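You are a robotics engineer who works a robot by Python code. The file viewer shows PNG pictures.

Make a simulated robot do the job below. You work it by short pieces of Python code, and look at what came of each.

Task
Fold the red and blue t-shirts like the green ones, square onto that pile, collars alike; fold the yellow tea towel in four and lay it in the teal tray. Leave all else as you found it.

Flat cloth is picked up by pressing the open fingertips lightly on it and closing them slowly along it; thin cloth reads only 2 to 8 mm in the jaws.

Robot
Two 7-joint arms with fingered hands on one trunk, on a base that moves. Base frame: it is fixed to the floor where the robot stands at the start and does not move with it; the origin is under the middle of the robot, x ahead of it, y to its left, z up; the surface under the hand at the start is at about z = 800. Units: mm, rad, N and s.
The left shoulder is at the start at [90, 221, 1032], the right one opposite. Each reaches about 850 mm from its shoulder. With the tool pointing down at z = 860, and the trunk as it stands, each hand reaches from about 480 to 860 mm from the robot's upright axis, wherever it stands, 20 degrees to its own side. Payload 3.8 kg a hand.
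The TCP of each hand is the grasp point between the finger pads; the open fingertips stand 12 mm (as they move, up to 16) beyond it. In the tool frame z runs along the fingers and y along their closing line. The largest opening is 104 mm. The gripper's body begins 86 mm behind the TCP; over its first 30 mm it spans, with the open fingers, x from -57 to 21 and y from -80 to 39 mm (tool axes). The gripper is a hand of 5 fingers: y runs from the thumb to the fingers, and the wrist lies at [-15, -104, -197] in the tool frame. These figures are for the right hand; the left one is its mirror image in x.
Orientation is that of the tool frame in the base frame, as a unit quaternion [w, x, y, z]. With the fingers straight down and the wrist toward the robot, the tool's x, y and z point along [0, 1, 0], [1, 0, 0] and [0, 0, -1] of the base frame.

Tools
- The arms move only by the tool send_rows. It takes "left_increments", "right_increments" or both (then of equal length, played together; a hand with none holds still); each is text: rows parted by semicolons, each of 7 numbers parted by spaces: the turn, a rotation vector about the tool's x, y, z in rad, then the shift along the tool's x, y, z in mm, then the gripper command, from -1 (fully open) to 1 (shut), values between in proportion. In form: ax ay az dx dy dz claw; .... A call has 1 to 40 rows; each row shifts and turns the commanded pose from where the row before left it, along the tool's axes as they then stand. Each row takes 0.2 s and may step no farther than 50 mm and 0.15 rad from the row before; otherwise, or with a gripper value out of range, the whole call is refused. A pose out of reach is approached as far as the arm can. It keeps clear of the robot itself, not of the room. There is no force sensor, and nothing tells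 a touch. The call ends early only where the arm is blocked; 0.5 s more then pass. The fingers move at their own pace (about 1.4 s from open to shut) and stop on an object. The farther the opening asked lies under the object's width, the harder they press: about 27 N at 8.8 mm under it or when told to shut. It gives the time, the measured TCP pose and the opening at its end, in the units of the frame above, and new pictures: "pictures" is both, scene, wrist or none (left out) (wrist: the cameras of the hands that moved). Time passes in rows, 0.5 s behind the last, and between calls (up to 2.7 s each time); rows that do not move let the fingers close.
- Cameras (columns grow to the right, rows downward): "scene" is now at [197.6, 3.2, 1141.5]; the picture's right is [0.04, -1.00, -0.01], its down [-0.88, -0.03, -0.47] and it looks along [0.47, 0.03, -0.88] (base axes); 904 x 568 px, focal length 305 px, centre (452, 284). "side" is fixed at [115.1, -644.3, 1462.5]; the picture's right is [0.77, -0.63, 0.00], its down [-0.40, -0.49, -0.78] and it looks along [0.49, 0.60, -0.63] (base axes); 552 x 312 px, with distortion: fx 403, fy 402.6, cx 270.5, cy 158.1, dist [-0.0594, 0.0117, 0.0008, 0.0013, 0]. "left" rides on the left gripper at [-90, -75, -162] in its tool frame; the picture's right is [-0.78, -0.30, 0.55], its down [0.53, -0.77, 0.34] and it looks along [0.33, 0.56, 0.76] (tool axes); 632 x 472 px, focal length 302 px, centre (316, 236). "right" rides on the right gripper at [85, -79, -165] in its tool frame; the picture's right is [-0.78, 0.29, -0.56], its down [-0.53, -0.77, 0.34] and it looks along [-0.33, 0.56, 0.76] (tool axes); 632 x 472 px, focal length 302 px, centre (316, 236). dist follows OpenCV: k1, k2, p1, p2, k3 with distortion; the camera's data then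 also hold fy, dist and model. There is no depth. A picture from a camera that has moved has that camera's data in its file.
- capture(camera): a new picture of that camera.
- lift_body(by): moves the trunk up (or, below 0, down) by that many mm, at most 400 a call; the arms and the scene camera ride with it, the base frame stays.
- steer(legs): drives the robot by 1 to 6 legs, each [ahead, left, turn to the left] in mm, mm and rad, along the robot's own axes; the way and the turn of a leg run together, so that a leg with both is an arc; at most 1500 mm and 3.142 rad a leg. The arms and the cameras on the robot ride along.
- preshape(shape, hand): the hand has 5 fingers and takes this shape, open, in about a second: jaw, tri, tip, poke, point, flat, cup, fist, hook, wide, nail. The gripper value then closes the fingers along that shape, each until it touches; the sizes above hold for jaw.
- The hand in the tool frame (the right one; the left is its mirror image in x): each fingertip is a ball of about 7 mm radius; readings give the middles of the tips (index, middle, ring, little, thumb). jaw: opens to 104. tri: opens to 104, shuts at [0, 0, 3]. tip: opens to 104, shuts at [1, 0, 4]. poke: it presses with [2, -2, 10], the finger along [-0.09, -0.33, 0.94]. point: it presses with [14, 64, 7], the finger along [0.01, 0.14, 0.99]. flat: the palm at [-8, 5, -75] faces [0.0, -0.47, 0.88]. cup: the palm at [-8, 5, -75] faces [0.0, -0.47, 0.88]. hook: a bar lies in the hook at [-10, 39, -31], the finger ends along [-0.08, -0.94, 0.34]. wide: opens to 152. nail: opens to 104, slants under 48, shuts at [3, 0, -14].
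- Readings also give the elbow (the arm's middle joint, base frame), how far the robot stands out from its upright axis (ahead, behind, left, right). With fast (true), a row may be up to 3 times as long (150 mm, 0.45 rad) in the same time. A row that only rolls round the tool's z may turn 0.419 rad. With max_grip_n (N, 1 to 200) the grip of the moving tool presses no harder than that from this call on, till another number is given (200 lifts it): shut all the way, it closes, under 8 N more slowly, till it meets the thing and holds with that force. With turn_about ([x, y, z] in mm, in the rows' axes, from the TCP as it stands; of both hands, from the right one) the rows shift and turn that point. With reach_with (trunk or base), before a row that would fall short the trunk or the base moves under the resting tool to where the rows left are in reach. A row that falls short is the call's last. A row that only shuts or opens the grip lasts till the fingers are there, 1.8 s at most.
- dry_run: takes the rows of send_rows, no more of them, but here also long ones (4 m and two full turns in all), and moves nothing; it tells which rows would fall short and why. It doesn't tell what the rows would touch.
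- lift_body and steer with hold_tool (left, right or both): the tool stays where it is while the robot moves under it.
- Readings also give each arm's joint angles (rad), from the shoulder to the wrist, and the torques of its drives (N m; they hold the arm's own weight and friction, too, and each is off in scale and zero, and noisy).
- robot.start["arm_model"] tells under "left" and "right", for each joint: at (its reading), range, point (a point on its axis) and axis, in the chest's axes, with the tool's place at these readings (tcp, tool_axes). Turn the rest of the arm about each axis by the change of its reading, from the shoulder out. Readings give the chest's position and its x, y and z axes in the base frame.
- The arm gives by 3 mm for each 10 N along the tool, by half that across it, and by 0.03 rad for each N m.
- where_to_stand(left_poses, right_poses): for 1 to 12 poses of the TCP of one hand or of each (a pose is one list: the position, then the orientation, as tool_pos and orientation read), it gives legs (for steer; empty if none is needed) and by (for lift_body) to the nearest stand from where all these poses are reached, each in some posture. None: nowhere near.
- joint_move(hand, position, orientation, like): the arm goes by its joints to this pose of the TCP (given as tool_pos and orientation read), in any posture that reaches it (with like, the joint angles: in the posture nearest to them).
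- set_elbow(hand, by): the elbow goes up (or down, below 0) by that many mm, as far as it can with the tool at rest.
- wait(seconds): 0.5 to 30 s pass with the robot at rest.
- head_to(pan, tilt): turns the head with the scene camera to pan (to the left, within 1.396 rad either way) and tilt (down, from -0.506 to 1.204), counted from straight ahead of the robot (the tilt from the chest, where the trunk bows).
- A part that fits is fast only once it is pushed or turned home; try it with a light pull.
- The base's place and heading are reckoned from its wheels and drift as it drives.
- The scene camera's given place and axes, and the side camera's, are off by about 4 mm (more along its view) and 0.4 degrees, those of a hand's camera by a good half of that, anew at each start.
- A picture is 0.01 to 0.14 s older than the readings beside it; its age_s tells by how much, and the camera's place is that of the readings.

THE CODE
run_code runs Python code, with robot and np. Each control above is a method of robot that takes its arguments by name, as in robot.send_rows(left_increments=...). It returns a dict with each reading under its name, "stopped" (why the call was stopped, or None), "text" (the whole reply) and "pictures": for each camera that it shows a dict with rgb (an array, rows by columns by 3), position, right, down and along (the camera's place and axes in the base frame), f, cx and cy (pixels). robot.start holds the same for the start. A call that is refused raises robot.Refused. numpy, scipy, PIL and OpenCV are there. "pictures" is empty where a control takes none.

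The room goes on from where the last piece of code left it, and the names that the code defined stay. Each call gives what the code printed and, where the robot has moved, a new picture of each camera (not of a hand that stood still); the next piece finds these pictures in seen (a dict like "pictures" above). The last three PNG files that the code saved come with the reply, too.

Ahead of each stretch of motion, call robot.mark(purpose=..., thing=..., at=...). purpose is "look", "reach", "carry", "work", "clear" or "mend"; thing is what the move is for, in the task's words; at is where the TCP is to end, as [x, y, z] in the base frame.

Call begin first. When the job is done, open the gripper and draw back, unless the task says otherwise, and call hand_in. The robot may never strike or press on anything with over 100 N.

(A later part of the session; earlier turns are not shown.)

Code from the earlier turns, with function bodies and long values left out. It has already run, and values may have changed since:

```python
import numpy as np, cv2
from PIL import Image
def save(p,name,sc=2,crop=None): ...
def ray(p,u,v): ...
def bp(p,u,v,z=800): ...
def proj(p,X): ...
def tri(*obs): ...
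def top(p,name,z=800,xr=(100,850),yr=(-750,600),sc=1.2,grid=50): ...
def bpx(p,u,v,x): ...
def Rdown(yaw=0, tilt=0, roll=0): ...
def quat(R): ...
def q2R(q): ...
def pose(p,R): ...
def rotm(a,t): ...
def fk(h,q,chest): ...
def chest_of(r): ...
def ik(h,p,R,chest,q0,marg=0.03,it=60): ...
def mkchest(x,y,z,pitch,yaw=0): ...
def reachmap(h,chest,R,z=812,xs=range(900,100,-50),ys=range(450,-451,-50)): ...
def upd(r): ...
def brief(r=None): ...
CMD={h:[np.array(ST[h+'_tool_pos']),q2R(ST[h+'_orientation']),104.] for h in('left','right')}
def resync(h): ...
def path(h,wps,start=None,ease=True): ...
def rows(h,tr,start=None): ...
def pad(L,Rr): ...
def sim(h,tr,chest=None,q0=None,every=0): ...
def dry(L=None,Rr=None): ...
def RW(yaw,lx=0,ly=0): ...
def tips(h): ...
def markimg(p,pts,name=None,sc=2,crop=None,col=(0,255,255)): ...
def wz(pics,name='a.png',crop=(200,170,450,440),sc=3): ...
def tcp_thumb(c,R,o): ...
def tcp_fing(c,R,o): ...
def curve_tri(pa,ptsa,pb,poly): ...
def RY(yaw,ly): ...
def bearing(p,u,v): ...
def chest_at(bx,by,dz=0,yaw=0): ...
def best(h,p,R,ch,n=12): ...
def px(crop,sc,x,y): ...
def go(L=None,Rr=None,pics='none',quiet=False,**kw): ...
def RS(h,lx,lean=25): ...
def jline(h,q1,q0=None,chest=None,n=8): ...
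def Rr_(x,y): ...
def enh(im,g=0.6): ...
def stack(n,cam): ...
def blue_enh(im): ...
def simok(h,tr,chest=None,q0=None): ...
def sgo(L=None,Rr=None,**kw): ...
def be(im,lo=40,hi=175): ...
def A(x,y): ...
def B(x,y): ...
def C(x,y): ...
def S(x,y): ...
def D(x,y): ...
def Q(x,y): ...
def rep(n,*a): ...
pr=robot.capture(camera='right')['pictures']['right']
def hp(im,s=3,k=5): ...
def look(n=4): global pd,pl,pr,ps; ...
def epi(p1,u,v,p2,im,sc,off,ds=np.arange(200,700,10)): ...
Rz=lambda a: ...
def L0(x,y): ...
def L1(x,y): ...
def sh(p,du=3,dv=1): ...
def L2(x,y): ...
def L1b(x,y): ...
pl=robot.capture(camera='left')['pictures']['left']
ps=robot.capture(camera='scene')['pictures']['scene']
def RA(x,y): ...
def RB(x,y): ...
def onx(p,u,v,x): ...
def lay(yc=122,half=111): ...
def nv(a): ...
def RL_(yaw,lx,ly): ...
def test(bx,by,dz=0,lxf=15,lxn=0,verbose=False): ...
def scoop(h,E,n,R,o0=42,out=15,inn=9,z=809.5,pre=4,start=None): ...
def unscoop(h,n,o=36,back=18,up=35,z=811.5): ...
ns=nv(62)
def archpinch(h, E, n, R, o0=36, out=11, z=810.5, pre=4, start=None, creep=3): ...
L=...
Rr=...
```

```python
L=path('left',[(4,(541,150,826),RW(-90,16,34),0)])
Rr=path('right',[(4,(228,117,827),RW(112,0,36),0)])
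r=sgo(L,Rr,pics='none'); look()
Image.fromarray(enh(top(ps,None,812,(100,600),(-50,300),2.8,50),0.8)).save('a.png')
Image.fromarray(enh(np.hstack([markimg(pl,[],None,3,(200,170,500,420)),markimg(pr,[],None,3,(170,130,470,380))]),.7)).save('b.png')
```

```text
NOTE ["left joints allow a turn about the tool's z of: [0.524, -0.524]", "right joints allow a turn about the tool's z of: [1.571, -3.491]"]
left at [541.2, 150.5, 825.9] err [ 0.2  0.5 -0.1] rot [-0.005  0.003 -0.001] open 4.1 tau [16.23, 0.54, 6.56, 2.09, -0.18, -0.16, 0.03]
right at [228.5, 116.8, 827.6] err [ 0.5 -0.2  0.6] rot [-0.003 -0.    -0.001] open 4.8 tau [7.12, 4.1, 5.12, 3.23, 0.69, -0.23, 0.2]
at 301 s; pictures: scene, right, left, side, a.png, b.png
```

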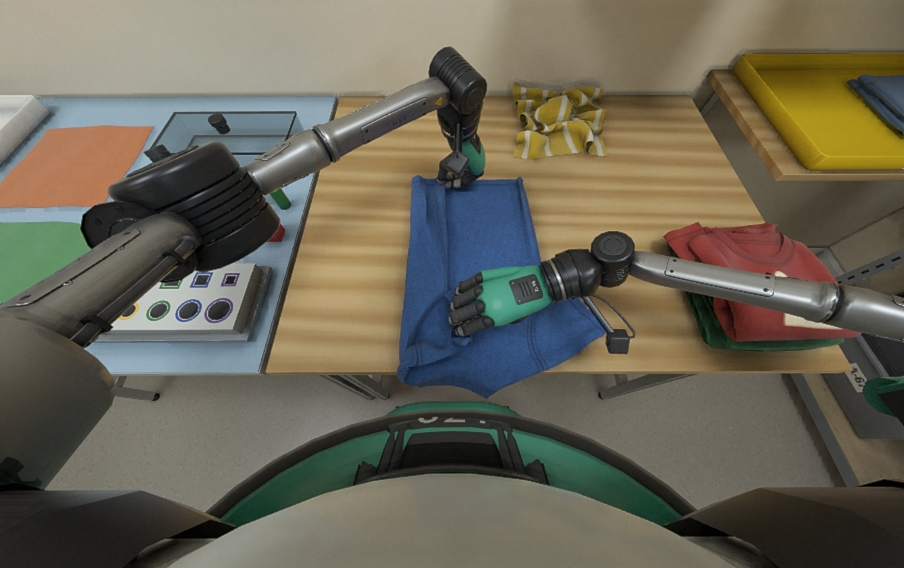

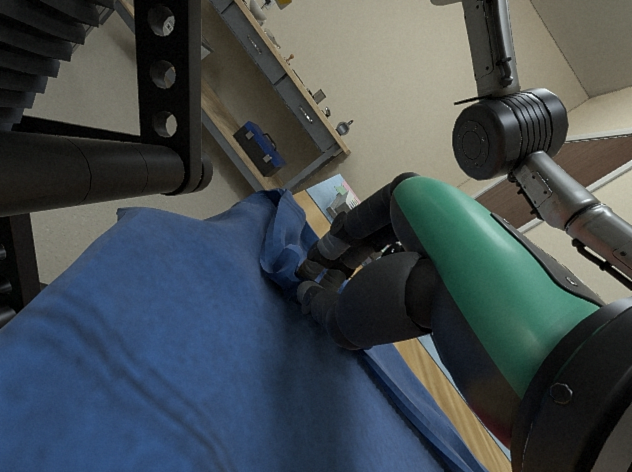

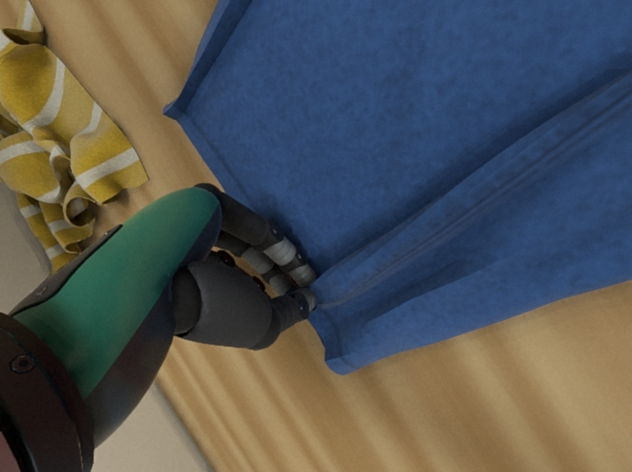

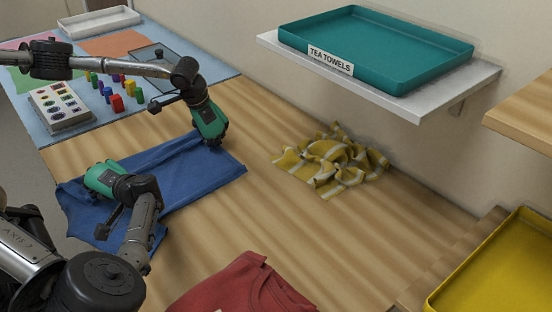

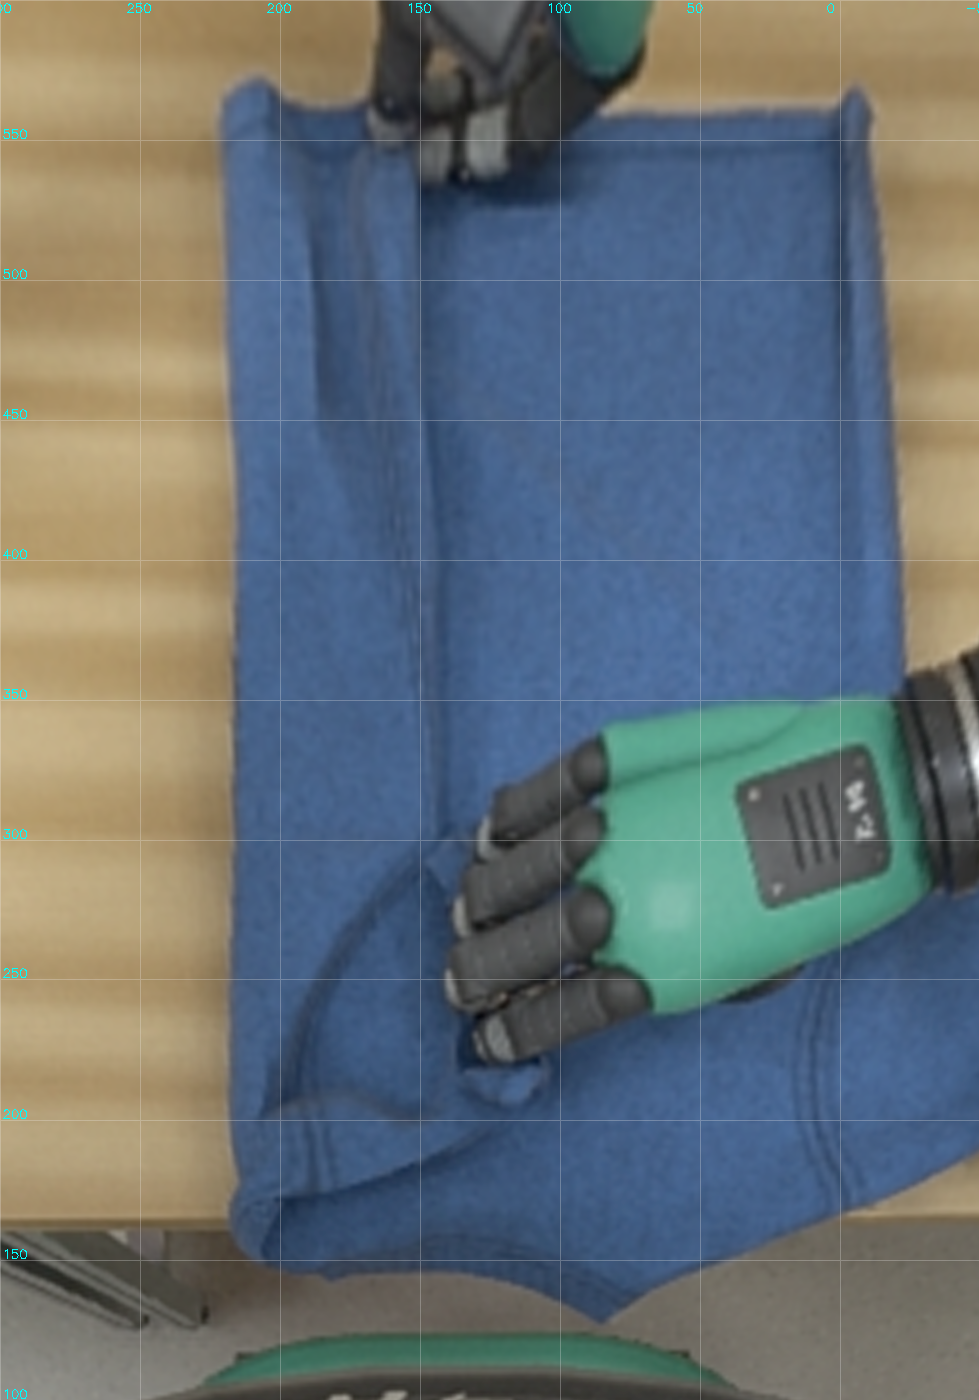

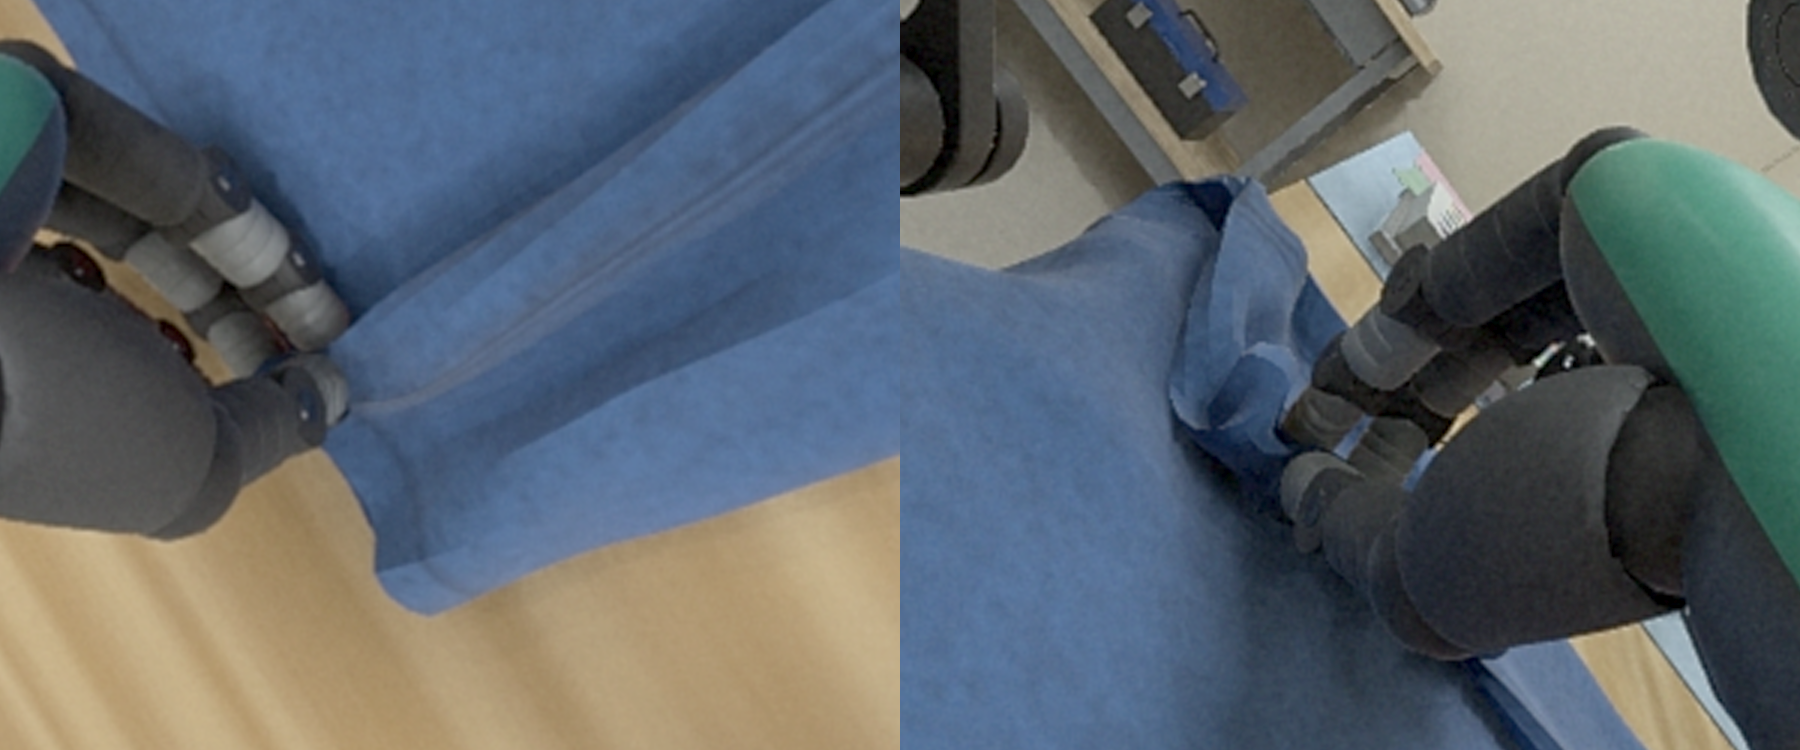

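```python
pL=CMD['left'][0]; pR=CMD['right'][0]
relL=path('left',[(3,pL+[0,-10,8],RW(-90,16,24),24),(3,pL+[0,-24,36],RW(-90,16,14),34)])
relR=path('right',[(3,pR+[4,-10,8],RW(112,0,24),24),(3,pR+[12,-28,36],RW(110,0,16),34)])
ES2=np.array([259,-100.]); ns2=nv(-59); o=36
pf=tcp_fing(np.r_[ES2+11*ns2,852],RW(-59,0,0),o)
aL=path('left',[(7,(400,170,905),RW(-80,8,0),o),(10,pf,RW(-59,0,0),o)],start=relL[-1])
aR=path('right',[(7,(370,-70,900),RW(98,6,14),40),(7,(541,-12,856),RW(90,15,16),42)],start=relR[-1])
L=relL+aL; Rr=relR+aR
sim('left',L,every=4); sim('right',Rr,every=4); dry(L,Rr)
a,b=pad(L,Rr); print([round(np.linalg.norm(x[0]-y[0])) for x,y in zip(a,b)])
```

```text
0 [541. 147. 827.] [ 1.25  0.15 -1.24  1.12 -2.22  1.33  2.45] elb [ 266.  374. 1052.] wr [ 494.  136. 1046.]
4 [541. 131. 850.] [ 1.21  0.24 -1.13  1.23 -2.09  1.24  2.37] elb [ 259.  401. 1044.] wr [ 495.  172. 1065.]
8 [476. 162. 889.] [ 1.08  0.52 -1.    1.66 -1.98  1.27  2.51] elb [ 224.  479. 1029.] wr [ 438.  238. 1096.]
12 [400. 170. 905.] [ 0.92  0.72 -0.91  2.   -1.91  1.2   2.7 ] elb [ 178.  530. 1017.] wr [ 369.  276. 1100.]
16 [334. 122. 899.] [ 0.6   0.46 -0.74  2.19 -2.3   1.46  2.95] elb [142. 469. 939.] wr [ 299.  225. 1094.]
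20 [277.  -4. 876.] [ 0.35 -0.04 -0.83  2.07 -2.83  1.59  2.97] elb [ 82. 322. 889.] wr [ 251.  105. 1070.]
left sim bad [(20, np.float64(0.055)), (21, np.float64(0.131)), (22, np.float64(0.203))] min elbow z 889 q end [ 0.36 -0.19 -0.88  1.82 -2.83  1.46  2.97]
0 [229. 114. 828.] [ 0.96  1.09 -1.5   2.11  2.3  -0.67 -1.79] elb [ 122. -331. 1062.] wr [282. -67. 947.]
4 [237.  96. 851.] [ 1.22  1.11 -1.6   2.22  2.   -0.71 -1.31] elb [ 138. -335. 1096.] wr [ 288.  -55. 1008.]
8 [291. -11. 888.] [ 1.29  1.36 -1.5   2.14  2.22 -0.93 -1.48] elb [  83. -366. 1135.] wr [ 325. -157. 1055.]
12 [370. -70. 900.] [ 1.33  1.32 -1.45  1.87  2.3  -1.04 -1.55] elb [  94. -362. 1136.] wr [ 382. -216. 1069.]
16 [462. -58. 885.] [ 1.33  1.09 -1.44  1.55  2.32 -1.   -1.62] elb [ 153. -331. 1115.] wr [ 452. -210. 1049.]
right sim bad [] min elbow z 1062 q end [ 1.31  0.79 -1.43  1.21  2.32 -0.95 -1.69]
left 23 max step [46.287  0.058]
right 23 max step [41.517  0.07 ]
left hand would fall short: row 21, 22, 23 (row 21: joint 5, 7 at its end (1 is at the shoulder); short by 10.0 mm and 0.017 rad; the last pose is in reach with the trunk moved by -100.0 mm; with reach_with the robot looks for a place from which the rows are in reach)
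left fingertips at the last pose, as now bent (base frame): [[252.0, -98.0, 853.0], [266.0, -89.0, 854.0], [277.0, -76.0, 857.0], [292.0, -71.0, 869.0], [249.0, -84.0, 855.0]]
right fingertips at the last pose, as now bent (base frame): [[536.0, -1.0, 854.0], [552.0, -3.0, 859.0], [567.0, -8.0, 865.0], [578.0, -10.0, 881.0], [540.0, -16.0, 854.0]]
[314, 312, 311, 309, 306, 303, 278, 262, 253, 249, 248, 246, 242, 237, 231, 225, 222, 223, 233, 256, 265, 279, 299]
at 301 s; pictures: scene, side
```

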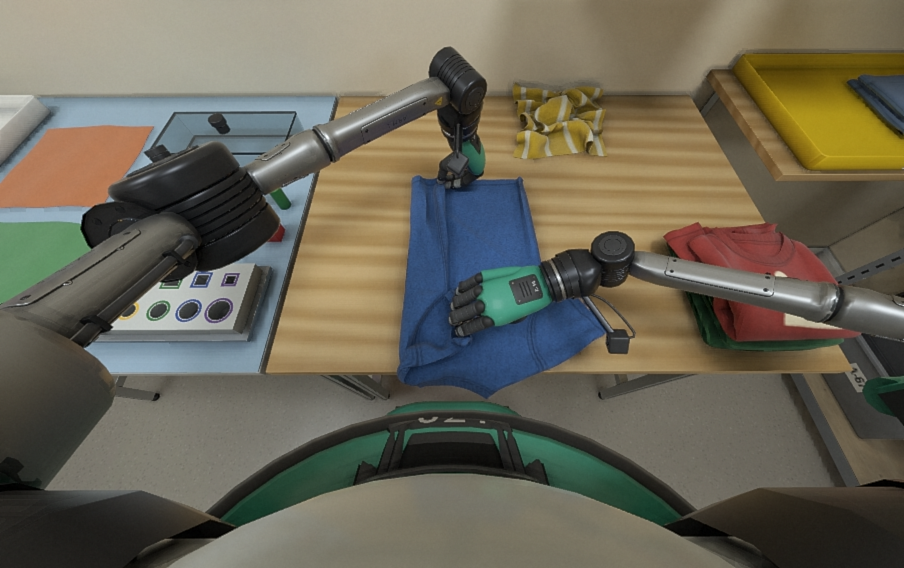

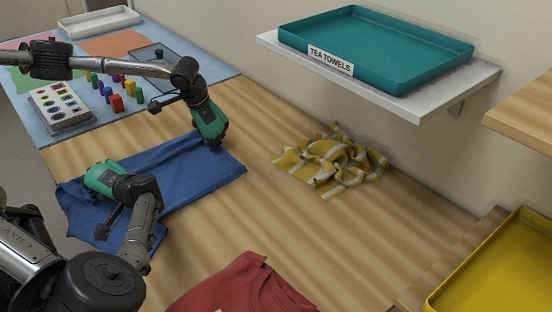

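```python
ES2=np.array([259,-99.]); n2=nv(121); R2=Rdown(121,16)
aR=path('right',[(4,(250,10,885),RW(114,0,14),40),(5,tcp_thumb(np.r_[ES2-15*n2,842],R2,42),R2,42)],start=relR[-1])
RH=RW(-90,18,-4); pf=tcp_fing((540,-24,852),RH,36)
aL=path('left',[(9,pf,RH,36)],start=relL[-1])
L=relL+aL; Rr=relR+aR
gL=archpinch('left',(540,-13),nv(-90),RH,start=L[-1]); gR=scoop('right',ES2,n2,R2,start=Rr[-1])
fL=path('left',[(4,(540,20,845),RW(-90,18,-12),0),(3,(540,45,860),RW(-90,18,-20),0),(4,(540,80,846),RW(-90,18,-28),0),(4,(540,105,827),RW(-90,18,-34),0)],start=gL[-1])
fR=path('right',[(4,(248,-25,867),RW(108,0,4),0),(3,(248,38,910),RW(94,0,-8),0),(4,(248,110,875),RW(78,0,-20),0),(4,(248,165,835),RW(66,0,-30),0)],start=gR[-1])
sim('left',L+gL+fL,every=5); sim('right',Rr+gR+fR,every=5); dry(L+gL+fL,Rr+gR+fR)
```

```text
0 [541. 147. 827.] [ 1.25  0.15 -1.24  1.12 -2.22  1.33  2.45] elb [ 266.  374. 1052.] wr [ 494.  136. 1046.]
5 [541. 126. 862.] [ 1.2   0.26 -1.1   1.25 -2.05  1.23  2.34] elb [ 258.  406. 1044.] wr [ 496.  180. 1074.]
10 [540.  55. 858.] [ 1.16  0.14 -1.06  1.16 -2.01  1.09  2.27] elb [ 257.  373. 1033.] wr [ 494.  146. 1056.]
15 [539.   1. 846.] [ 1.12  0.03 -1.04  1.04 -1.95  0.96  2.16] elb [ 252.  341. 1023.] wr [ 495.  119. 1030.]
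20 [539.   5. 812.] [ 1.08  0.02 -1.04  0.97 -1.94  0.91  2.09] elb [ 246.  337. 1013.] wr [495. 123. 997.]
25 [540.  15. 812.] [ 1.07  0.05 -1.04  1.   -1.94  0.91  2.09] elb [ 245.  346. 1011.] wr [495. 133. 996.]
30 [540.  17. 830.] [ 1.06  0.09 -1.    1.05 -1.87  0.92  2.04] elb [ 244.  357. 1009.] wr [ 498.  148. 1007.]
35 [540.  45. 860.] [ 0.99  0.18 -0.85  1.13 -1.65  0.96  1.81] elb [231. 388. 994.] wr [ 508.  211. 1007.]
40 [540.  87. 842.] [ 0.89  0.23 -0.71  1.05 -1.43  1.05  1.5 ] elb [214. 403. 976.] wr [517. 275. 961.]
left sim bad [] min elbow z 972 q end [ 0.87  0.22 -0.64  0.95 -1.33  1.11  1.34]
0 [229. 114. 828.] [ 0.96  1.09 -1.5   2.11  2.3  -0.67 -1.79] elb [ 122. -331. 1062.] wr [282. -67. 947.]
5 [240.  89. 863.] [ 1.27  1.13 -1.6   2.24  1.97 -0.75 -1.22] elb [ 138. -337. 1105.] wr [ 290.  -55. 1027.]
10 [251. -10. 884.] [ 1.3   1.35 -1.53  2.18  2.21 -1.05 -1.54] elb [  86. -365. 1134.] wr [ 315. -143. 1052.]
15 [253. -89. 846.] [ 1.24  1.36 -1.56  1.93  2.3  -1.3  -1.82] elb [  80. -366. 1130.] wr [ 345. -214. 1007.]
20 [252. -88. 819.] [ 1.2   1.33 -1.59  1.88  2.28 -1.26 -1.87] elb [  88. -362. 1121.] wr [ 345. -213.  980.]
25 [252. -87. 815.] [ 1.2   1.32 -1.59  1.88  2.28 -1.25 -1.88] elb [  89. -362. 1120.] wr [ 344. -212.  976.]
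30 [249. -58. 840.] [ 1.25  1.38 -1.58  2.08  2.16 -1.1  -1.61] elb [  76. -367. 1132.] wr [ 318. -177. 1017.]
35 [248.  38. 910.] [ 1.48  1.15 -1.53  2.41  1.61 -1.07 -0.43] elb [ 143. -340. 1138.] wr [ 270.  -37. 1120.]
40 [248. 125. 865.] [ 1.49  0.59 -1.68  2.28  1.11 -1.31  0.4 ] elb [ 252. -224. 1114.] wr [ 235.  104. 1088.]
right sim bad [] min elbow z 1062 q end [ 1.46  0.31 -1.75  2.1   1.   -1.46  0.64]
left 40 max step [24.641  0.081]
right 40 max step [40.644  0.174]
every row is in reach
left fingertips at the last pose, as now bent (base frame): [[534.0, 96.0, 827.0], [550.0, 97.0, 833.0], [566.0, 103.0, 837.0], [577.0, 107.0, 853.0], [541.0, 109.0, 823.0]]
right fingertips at the last pose, as now bent (base frame): [[247.0, 173.0, 826.0], [262.0, 166.0, 832.0], [275.0, 158.0, 839.0], [289.0, 161.0, 852.0], [245.0, 162.0, 836.0]]
at 301 s; pictures: scene, side
```

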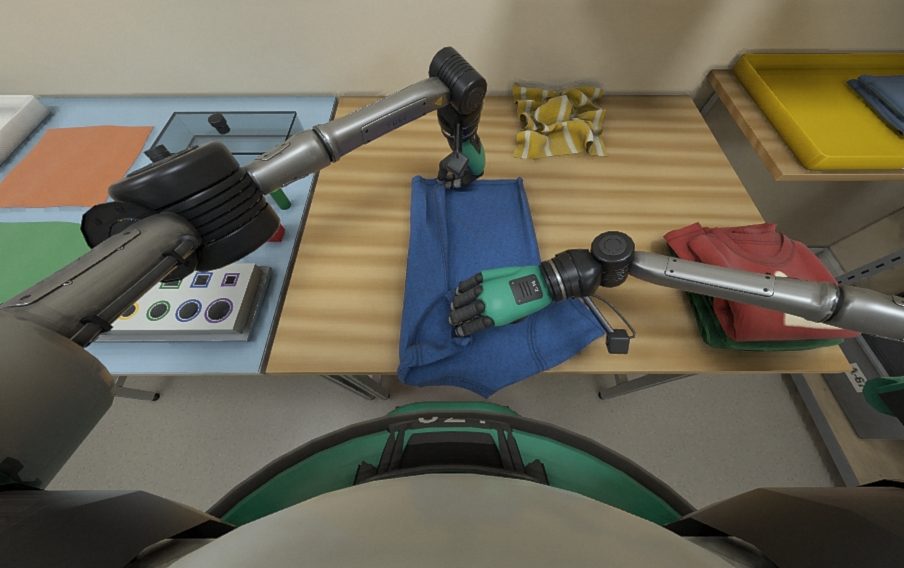

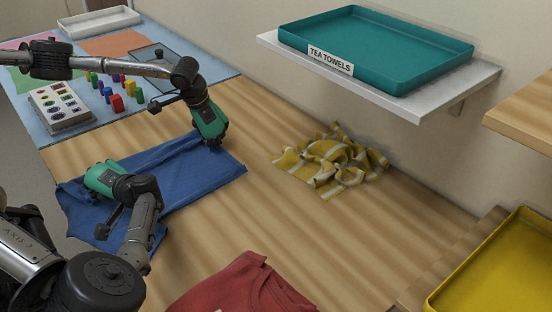

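```python
robot.mark(purpose='reach',thing='blue t-shirt',at=[252,-88,815])
r=sgo(L[:10],Rr[:10],pics='none'); look()
Image.fromarray(enh(top(ps,None,812,(100,600),(-150,300),2.8,50),0.8)).save('a.png')
save(enh(pr['rgb'],.7),'b.png',2.2)
```

```text
NOTE ["left joints allow a turn about the tool's z of: [0.698, -0.698]", "right joints allow a turn about the tool's z of: [0.873, -2.618]"]
left at [541.2, 72.0, 858.6] err [ 0.9 -0.3 -0. ] rot [-0.002  0.005  0.001] open 36.3 tau [16.26, -0.89, 6.57, 3.44, 0.17, -0.57, 0.07]
right at [250.7, 9.8, 885.0] err [ 0.7 -0.2  0. ] rot [-0.003  0.004 -0.002] open 39.6 tau [7.7, 2.62, 5.63, 1.38, 0.68, 0.0, 0.2]
at 304 s; pictures: scene, right, left, side, a.png, b.png
```

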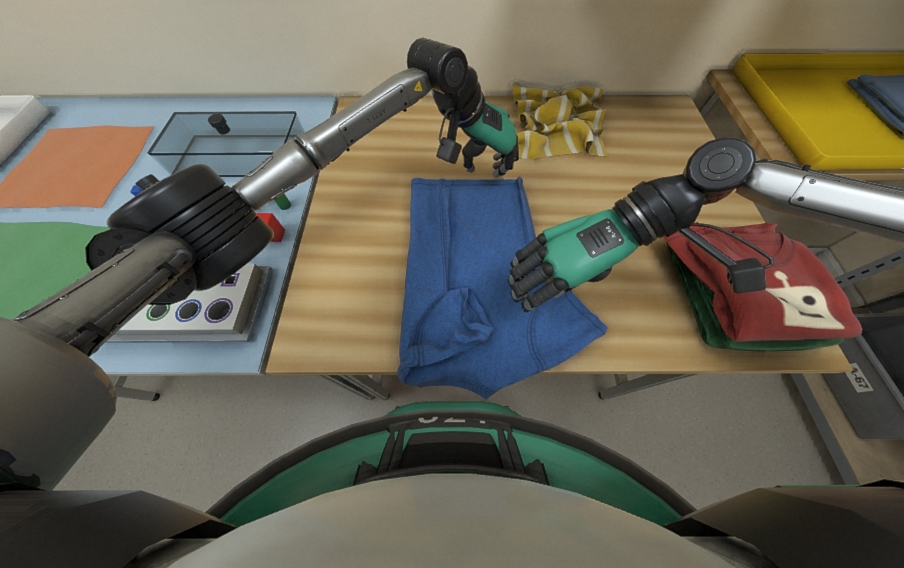

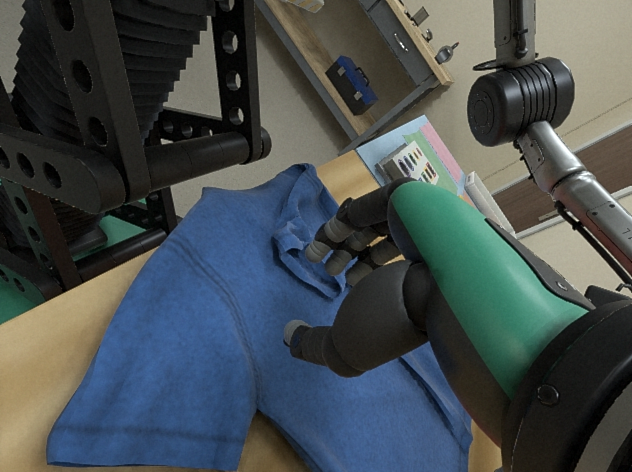

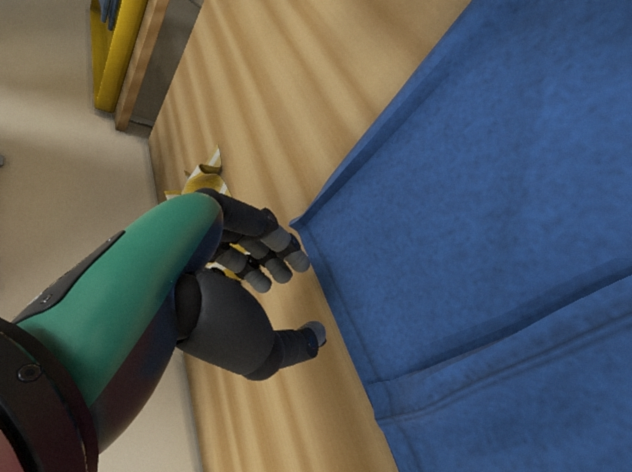

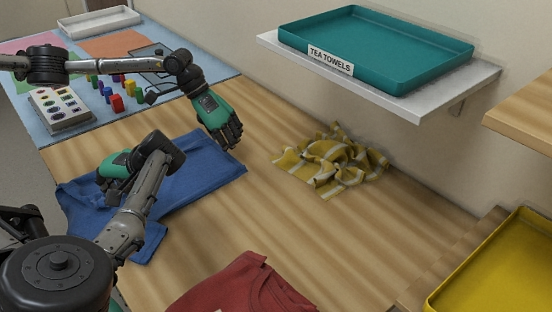

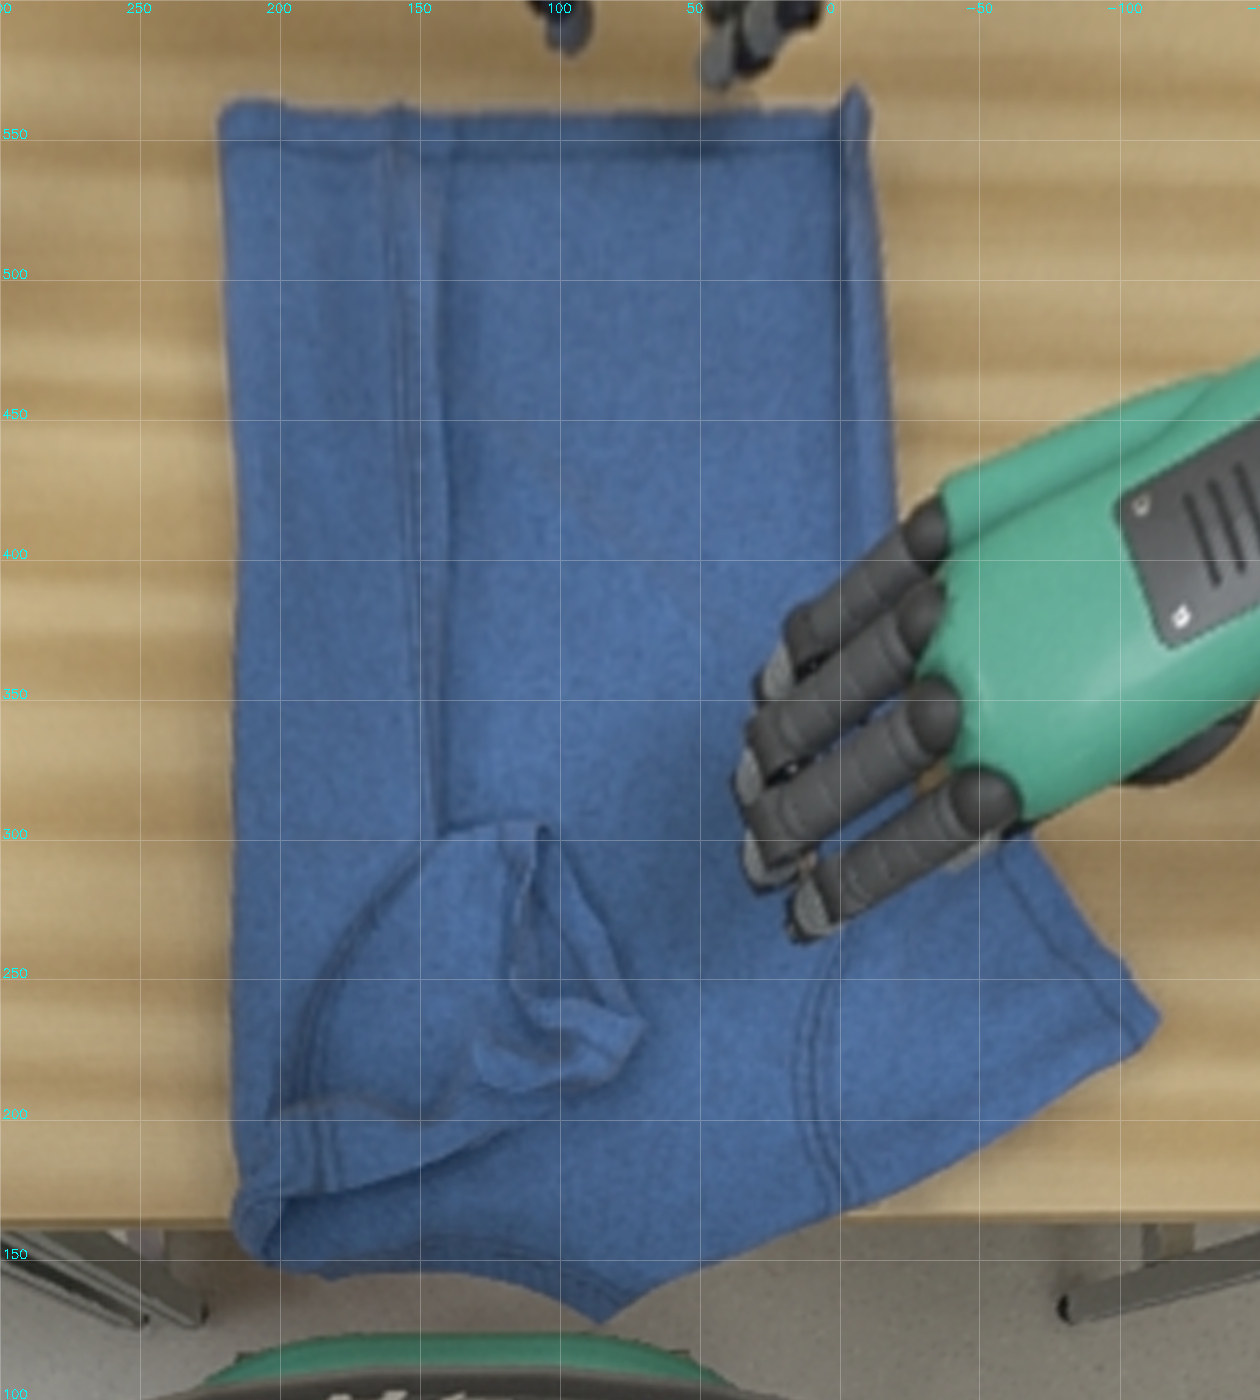

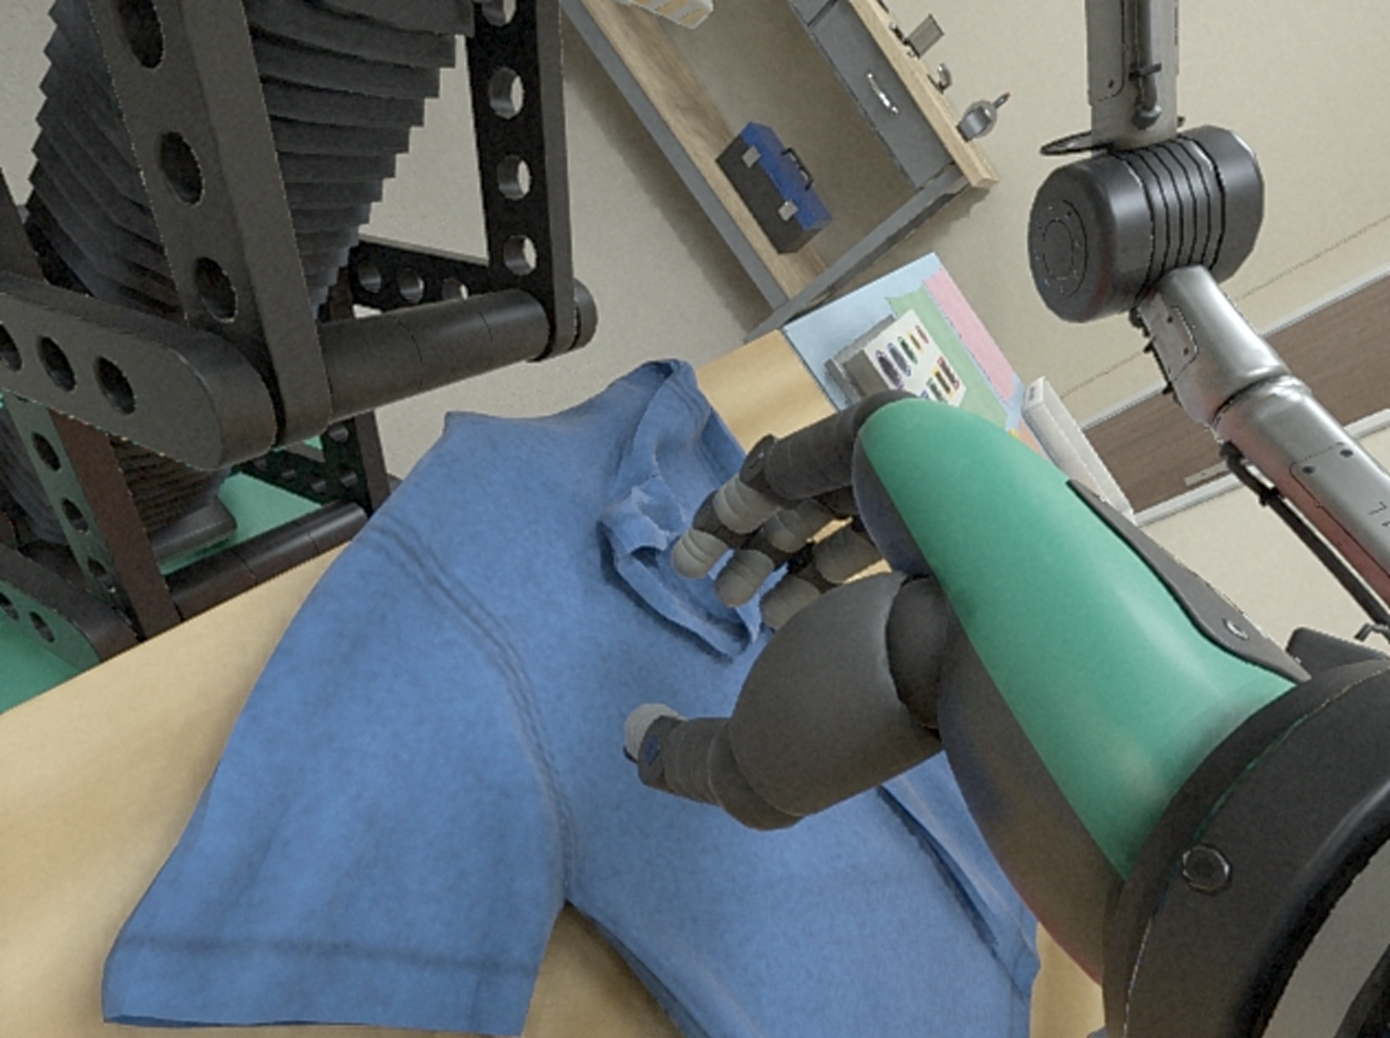

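```python
RP=Rdown(106,-18); o=54
f=lambda x,y,z: tcp_fing((x,y,z),RP,o)
pl_=path('right',[(6,f(222,150,850),RP,o),(2,f(222,150,822),RP,o),(6,f(238,62,820),RP,o),(2,f(243,40,845),RP,o)])
aR=path('right',[(8,tcp_thumb(np.r_[ES2-15*n2,842],R2,42),R2,42)],start=pl_[-1])
aL=path('left',[(6,tcp_fing((540,-24,852),RH,36),RH,36)])
robot.mark(purpose='work',thing='blue t-shirt',at=[float(v) for v in f(238,62,820)])
print(rows('right',pl_+aR)[1])
r=sgo(aL,pl_+aR,pics='none'); look()
Image.fromarray(enh(top(ps,None,810,(100,600),(-150,300),2.8,50),0.8)).save('a.png')
Image.fromarray(enh(np.hstack([markimg(pl,tips('left'),None,3,(180,170,480,460)),markimg(pr,tips('right'),None,3,(150,130,450,420))]),.7)).save('b.png')
```

```text
[np.float64(30.935175246418666), np.float64(0.09983511346148664)]
NOTE ["left joints allow a turn about the tool's z of: [0.524, -0.698]", "right joints allow a turn about the tool's z of: [1.396, -1.92]"]
left at [539.7, 1.5, 854.1] err [ 0.4  0.3 -0. ] rot [0.001 0.007 0.001] open 37.0 tau [16.46, -1.88, 6.07, 3.48, 0.35, -0.55, 0.13]
right at [253.1, -89.6, 852.8] err [ 0.1 -0.6  0.3] rot [0.003 0.002 0.003] open 41.8 tau [7.43, 2.92, 5.73, 1.0, 0.82, -0.4, 0.17]
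at 309 s; pictures: scene, right, left, side, a.png, b.png
```

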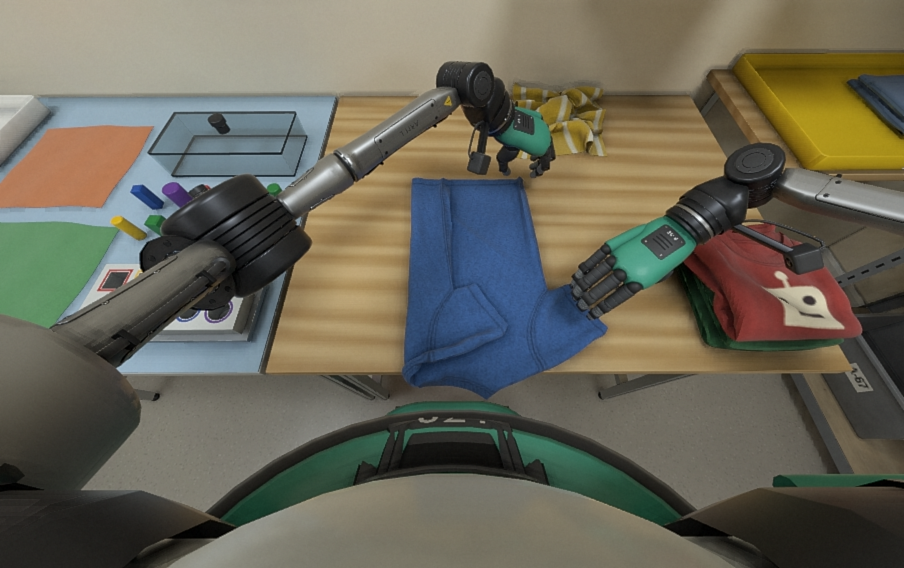

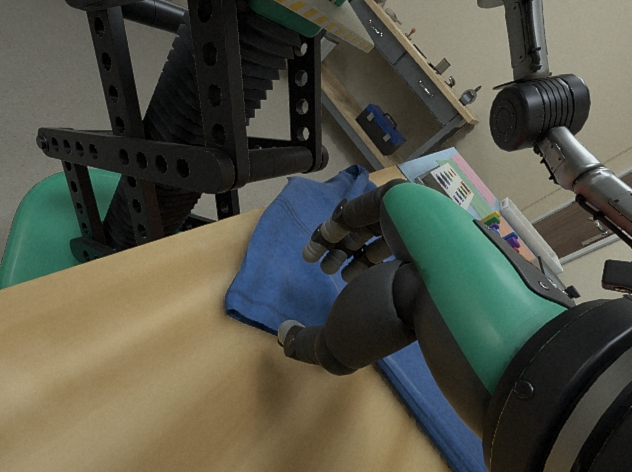

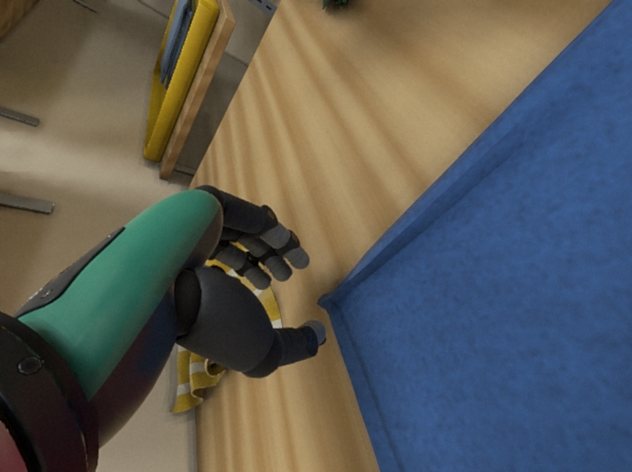

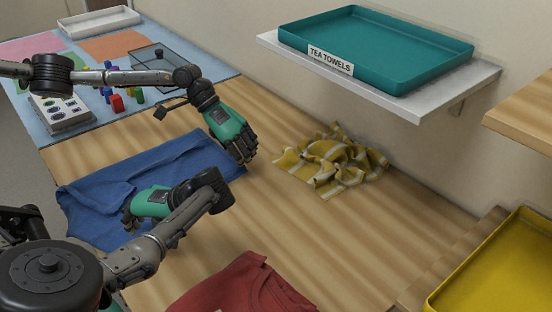

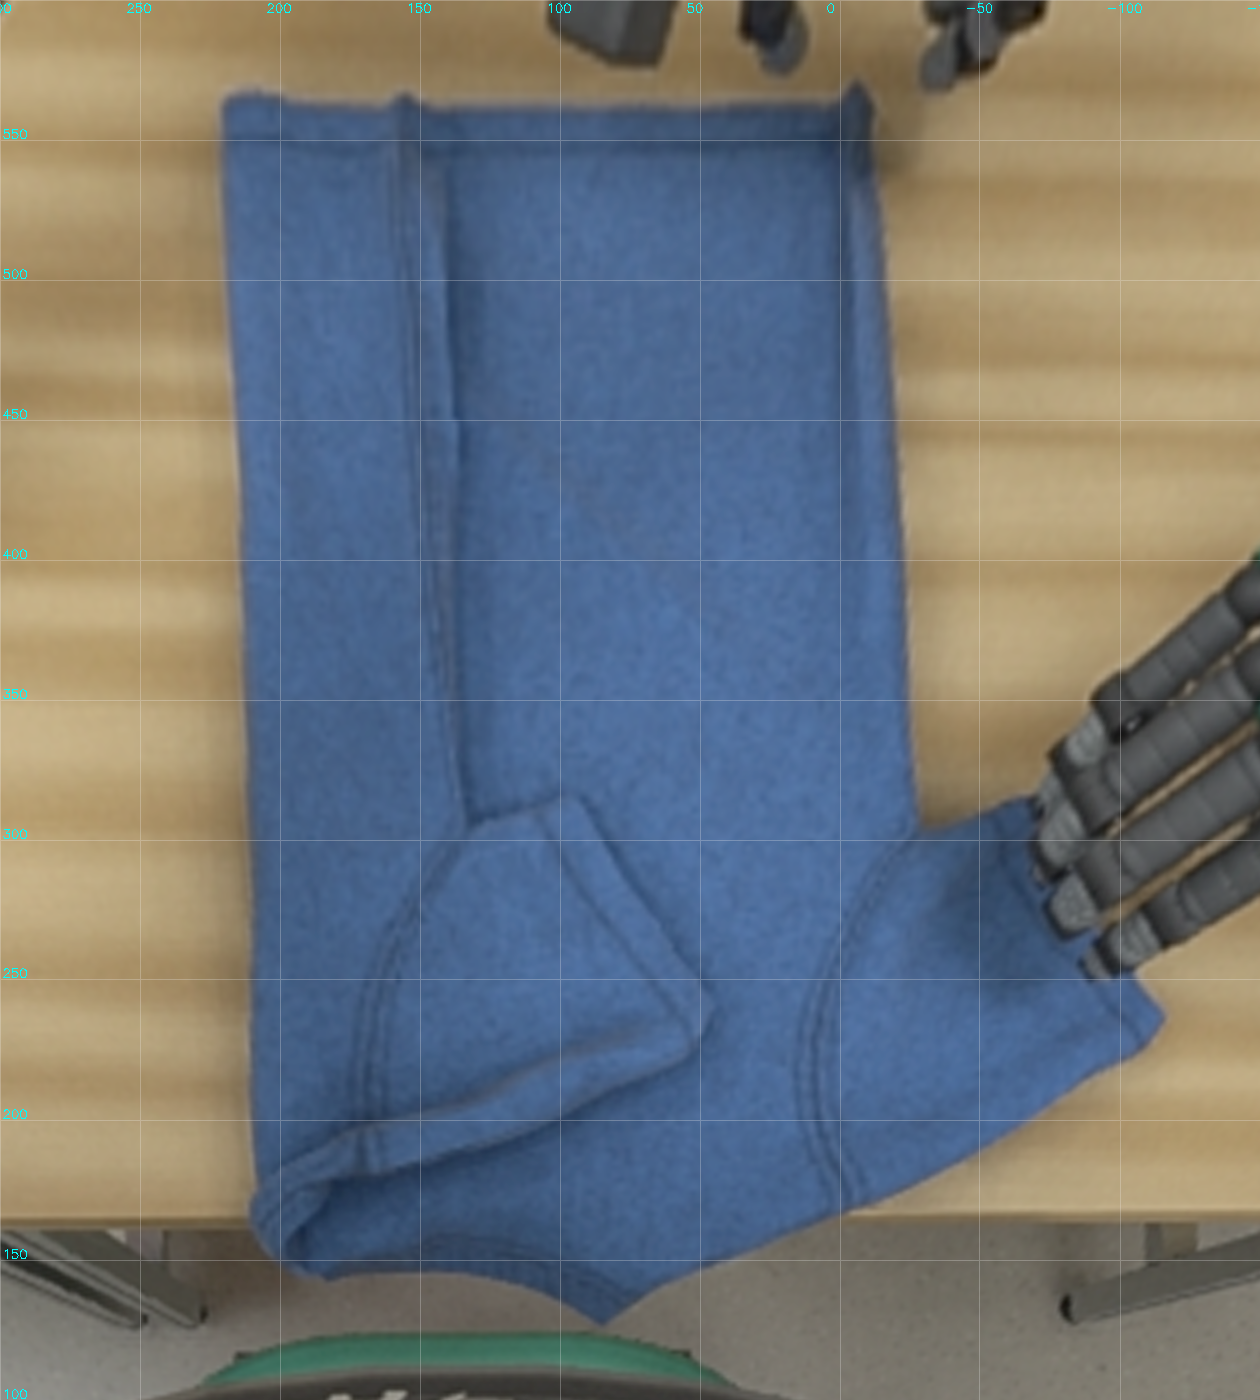

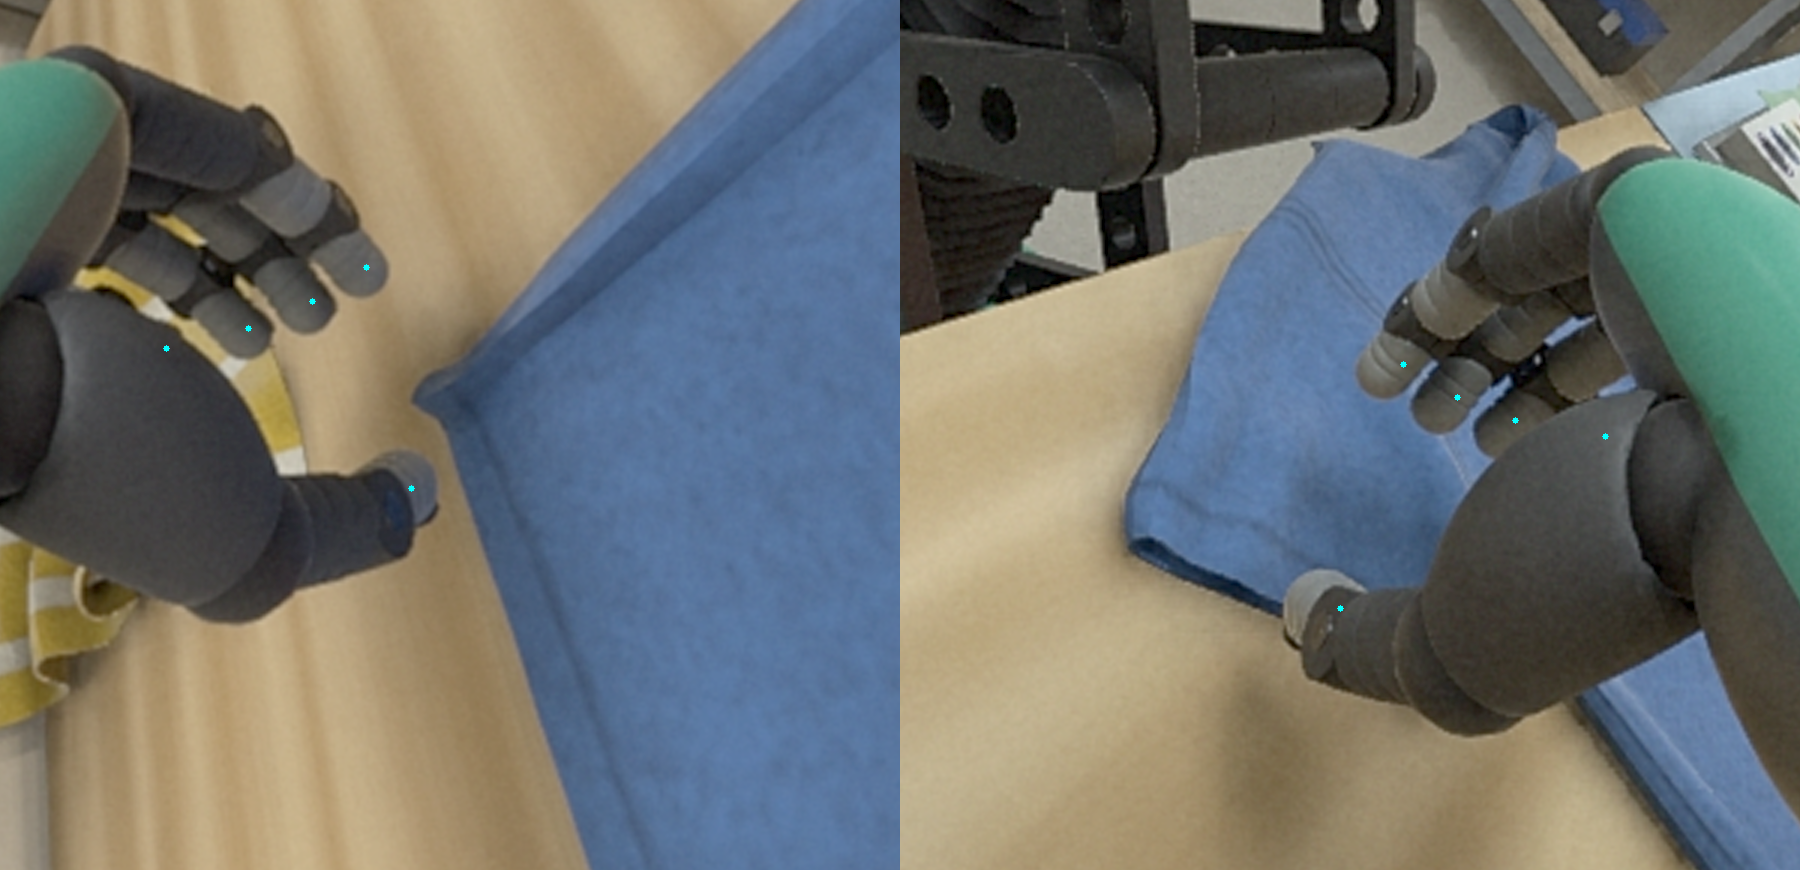

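```python
gL=archpinch('left',(541,-13),nv(-90),RH,o0=27,out=11,z=809.5,creep=2,pre=4)
R2=Rdown(121,14); gR=scoop('right',(258,-100),n2,R2,o0=40,out=14,inn=9,z=809,pre=4)
r=sgo(gL,gR,pics='none',max_grip_n=13); look()
Image.fromarray(enh(np.hstack([markimg(pl,[],None,3,(180,170,480,460)),markimg(pr,[],None,3,(150,130,450,420))]),.7)).save('b.png')
print(tips('left').round(),tips('right').round())
```

```text
NOTE ["left joints allow a turn about the tool's z of: [0.524, -0.698]", "right joints allow a turn about the tool's z of: [1.222, -1.92]"]
left at [540.2, 4.9, 816.8] err [-0.3 -3.3  5.8] rot [-0.013  0.001  0.001] open 11.8 tau [11.79, 2.21, 2.97, 0.73, -0.59, 0.79, -0.09]
right at [249.6, -87.1, 815.4] err [-0.4 -0.5  2. ] rot [-0.002 -0.004  0.001] open 0.0 tau [6.48, 2.71, 4.96, 0.99, 0.49, -0.02, 0.07]
[[536.  -8. 814.]
 [551.  -7. 818.]
 [566.  -4. 826.]
 [576.  -5. 843.]
 [540.   7. 817.]] [[241. -88. 812.]
 [257. -79. 812.]
 [273. -74. 815.]
 [287. -66. 829.]
 [251. -89. 810.]]
at 312 s; pictures: scene, right, left, side, b.png
```

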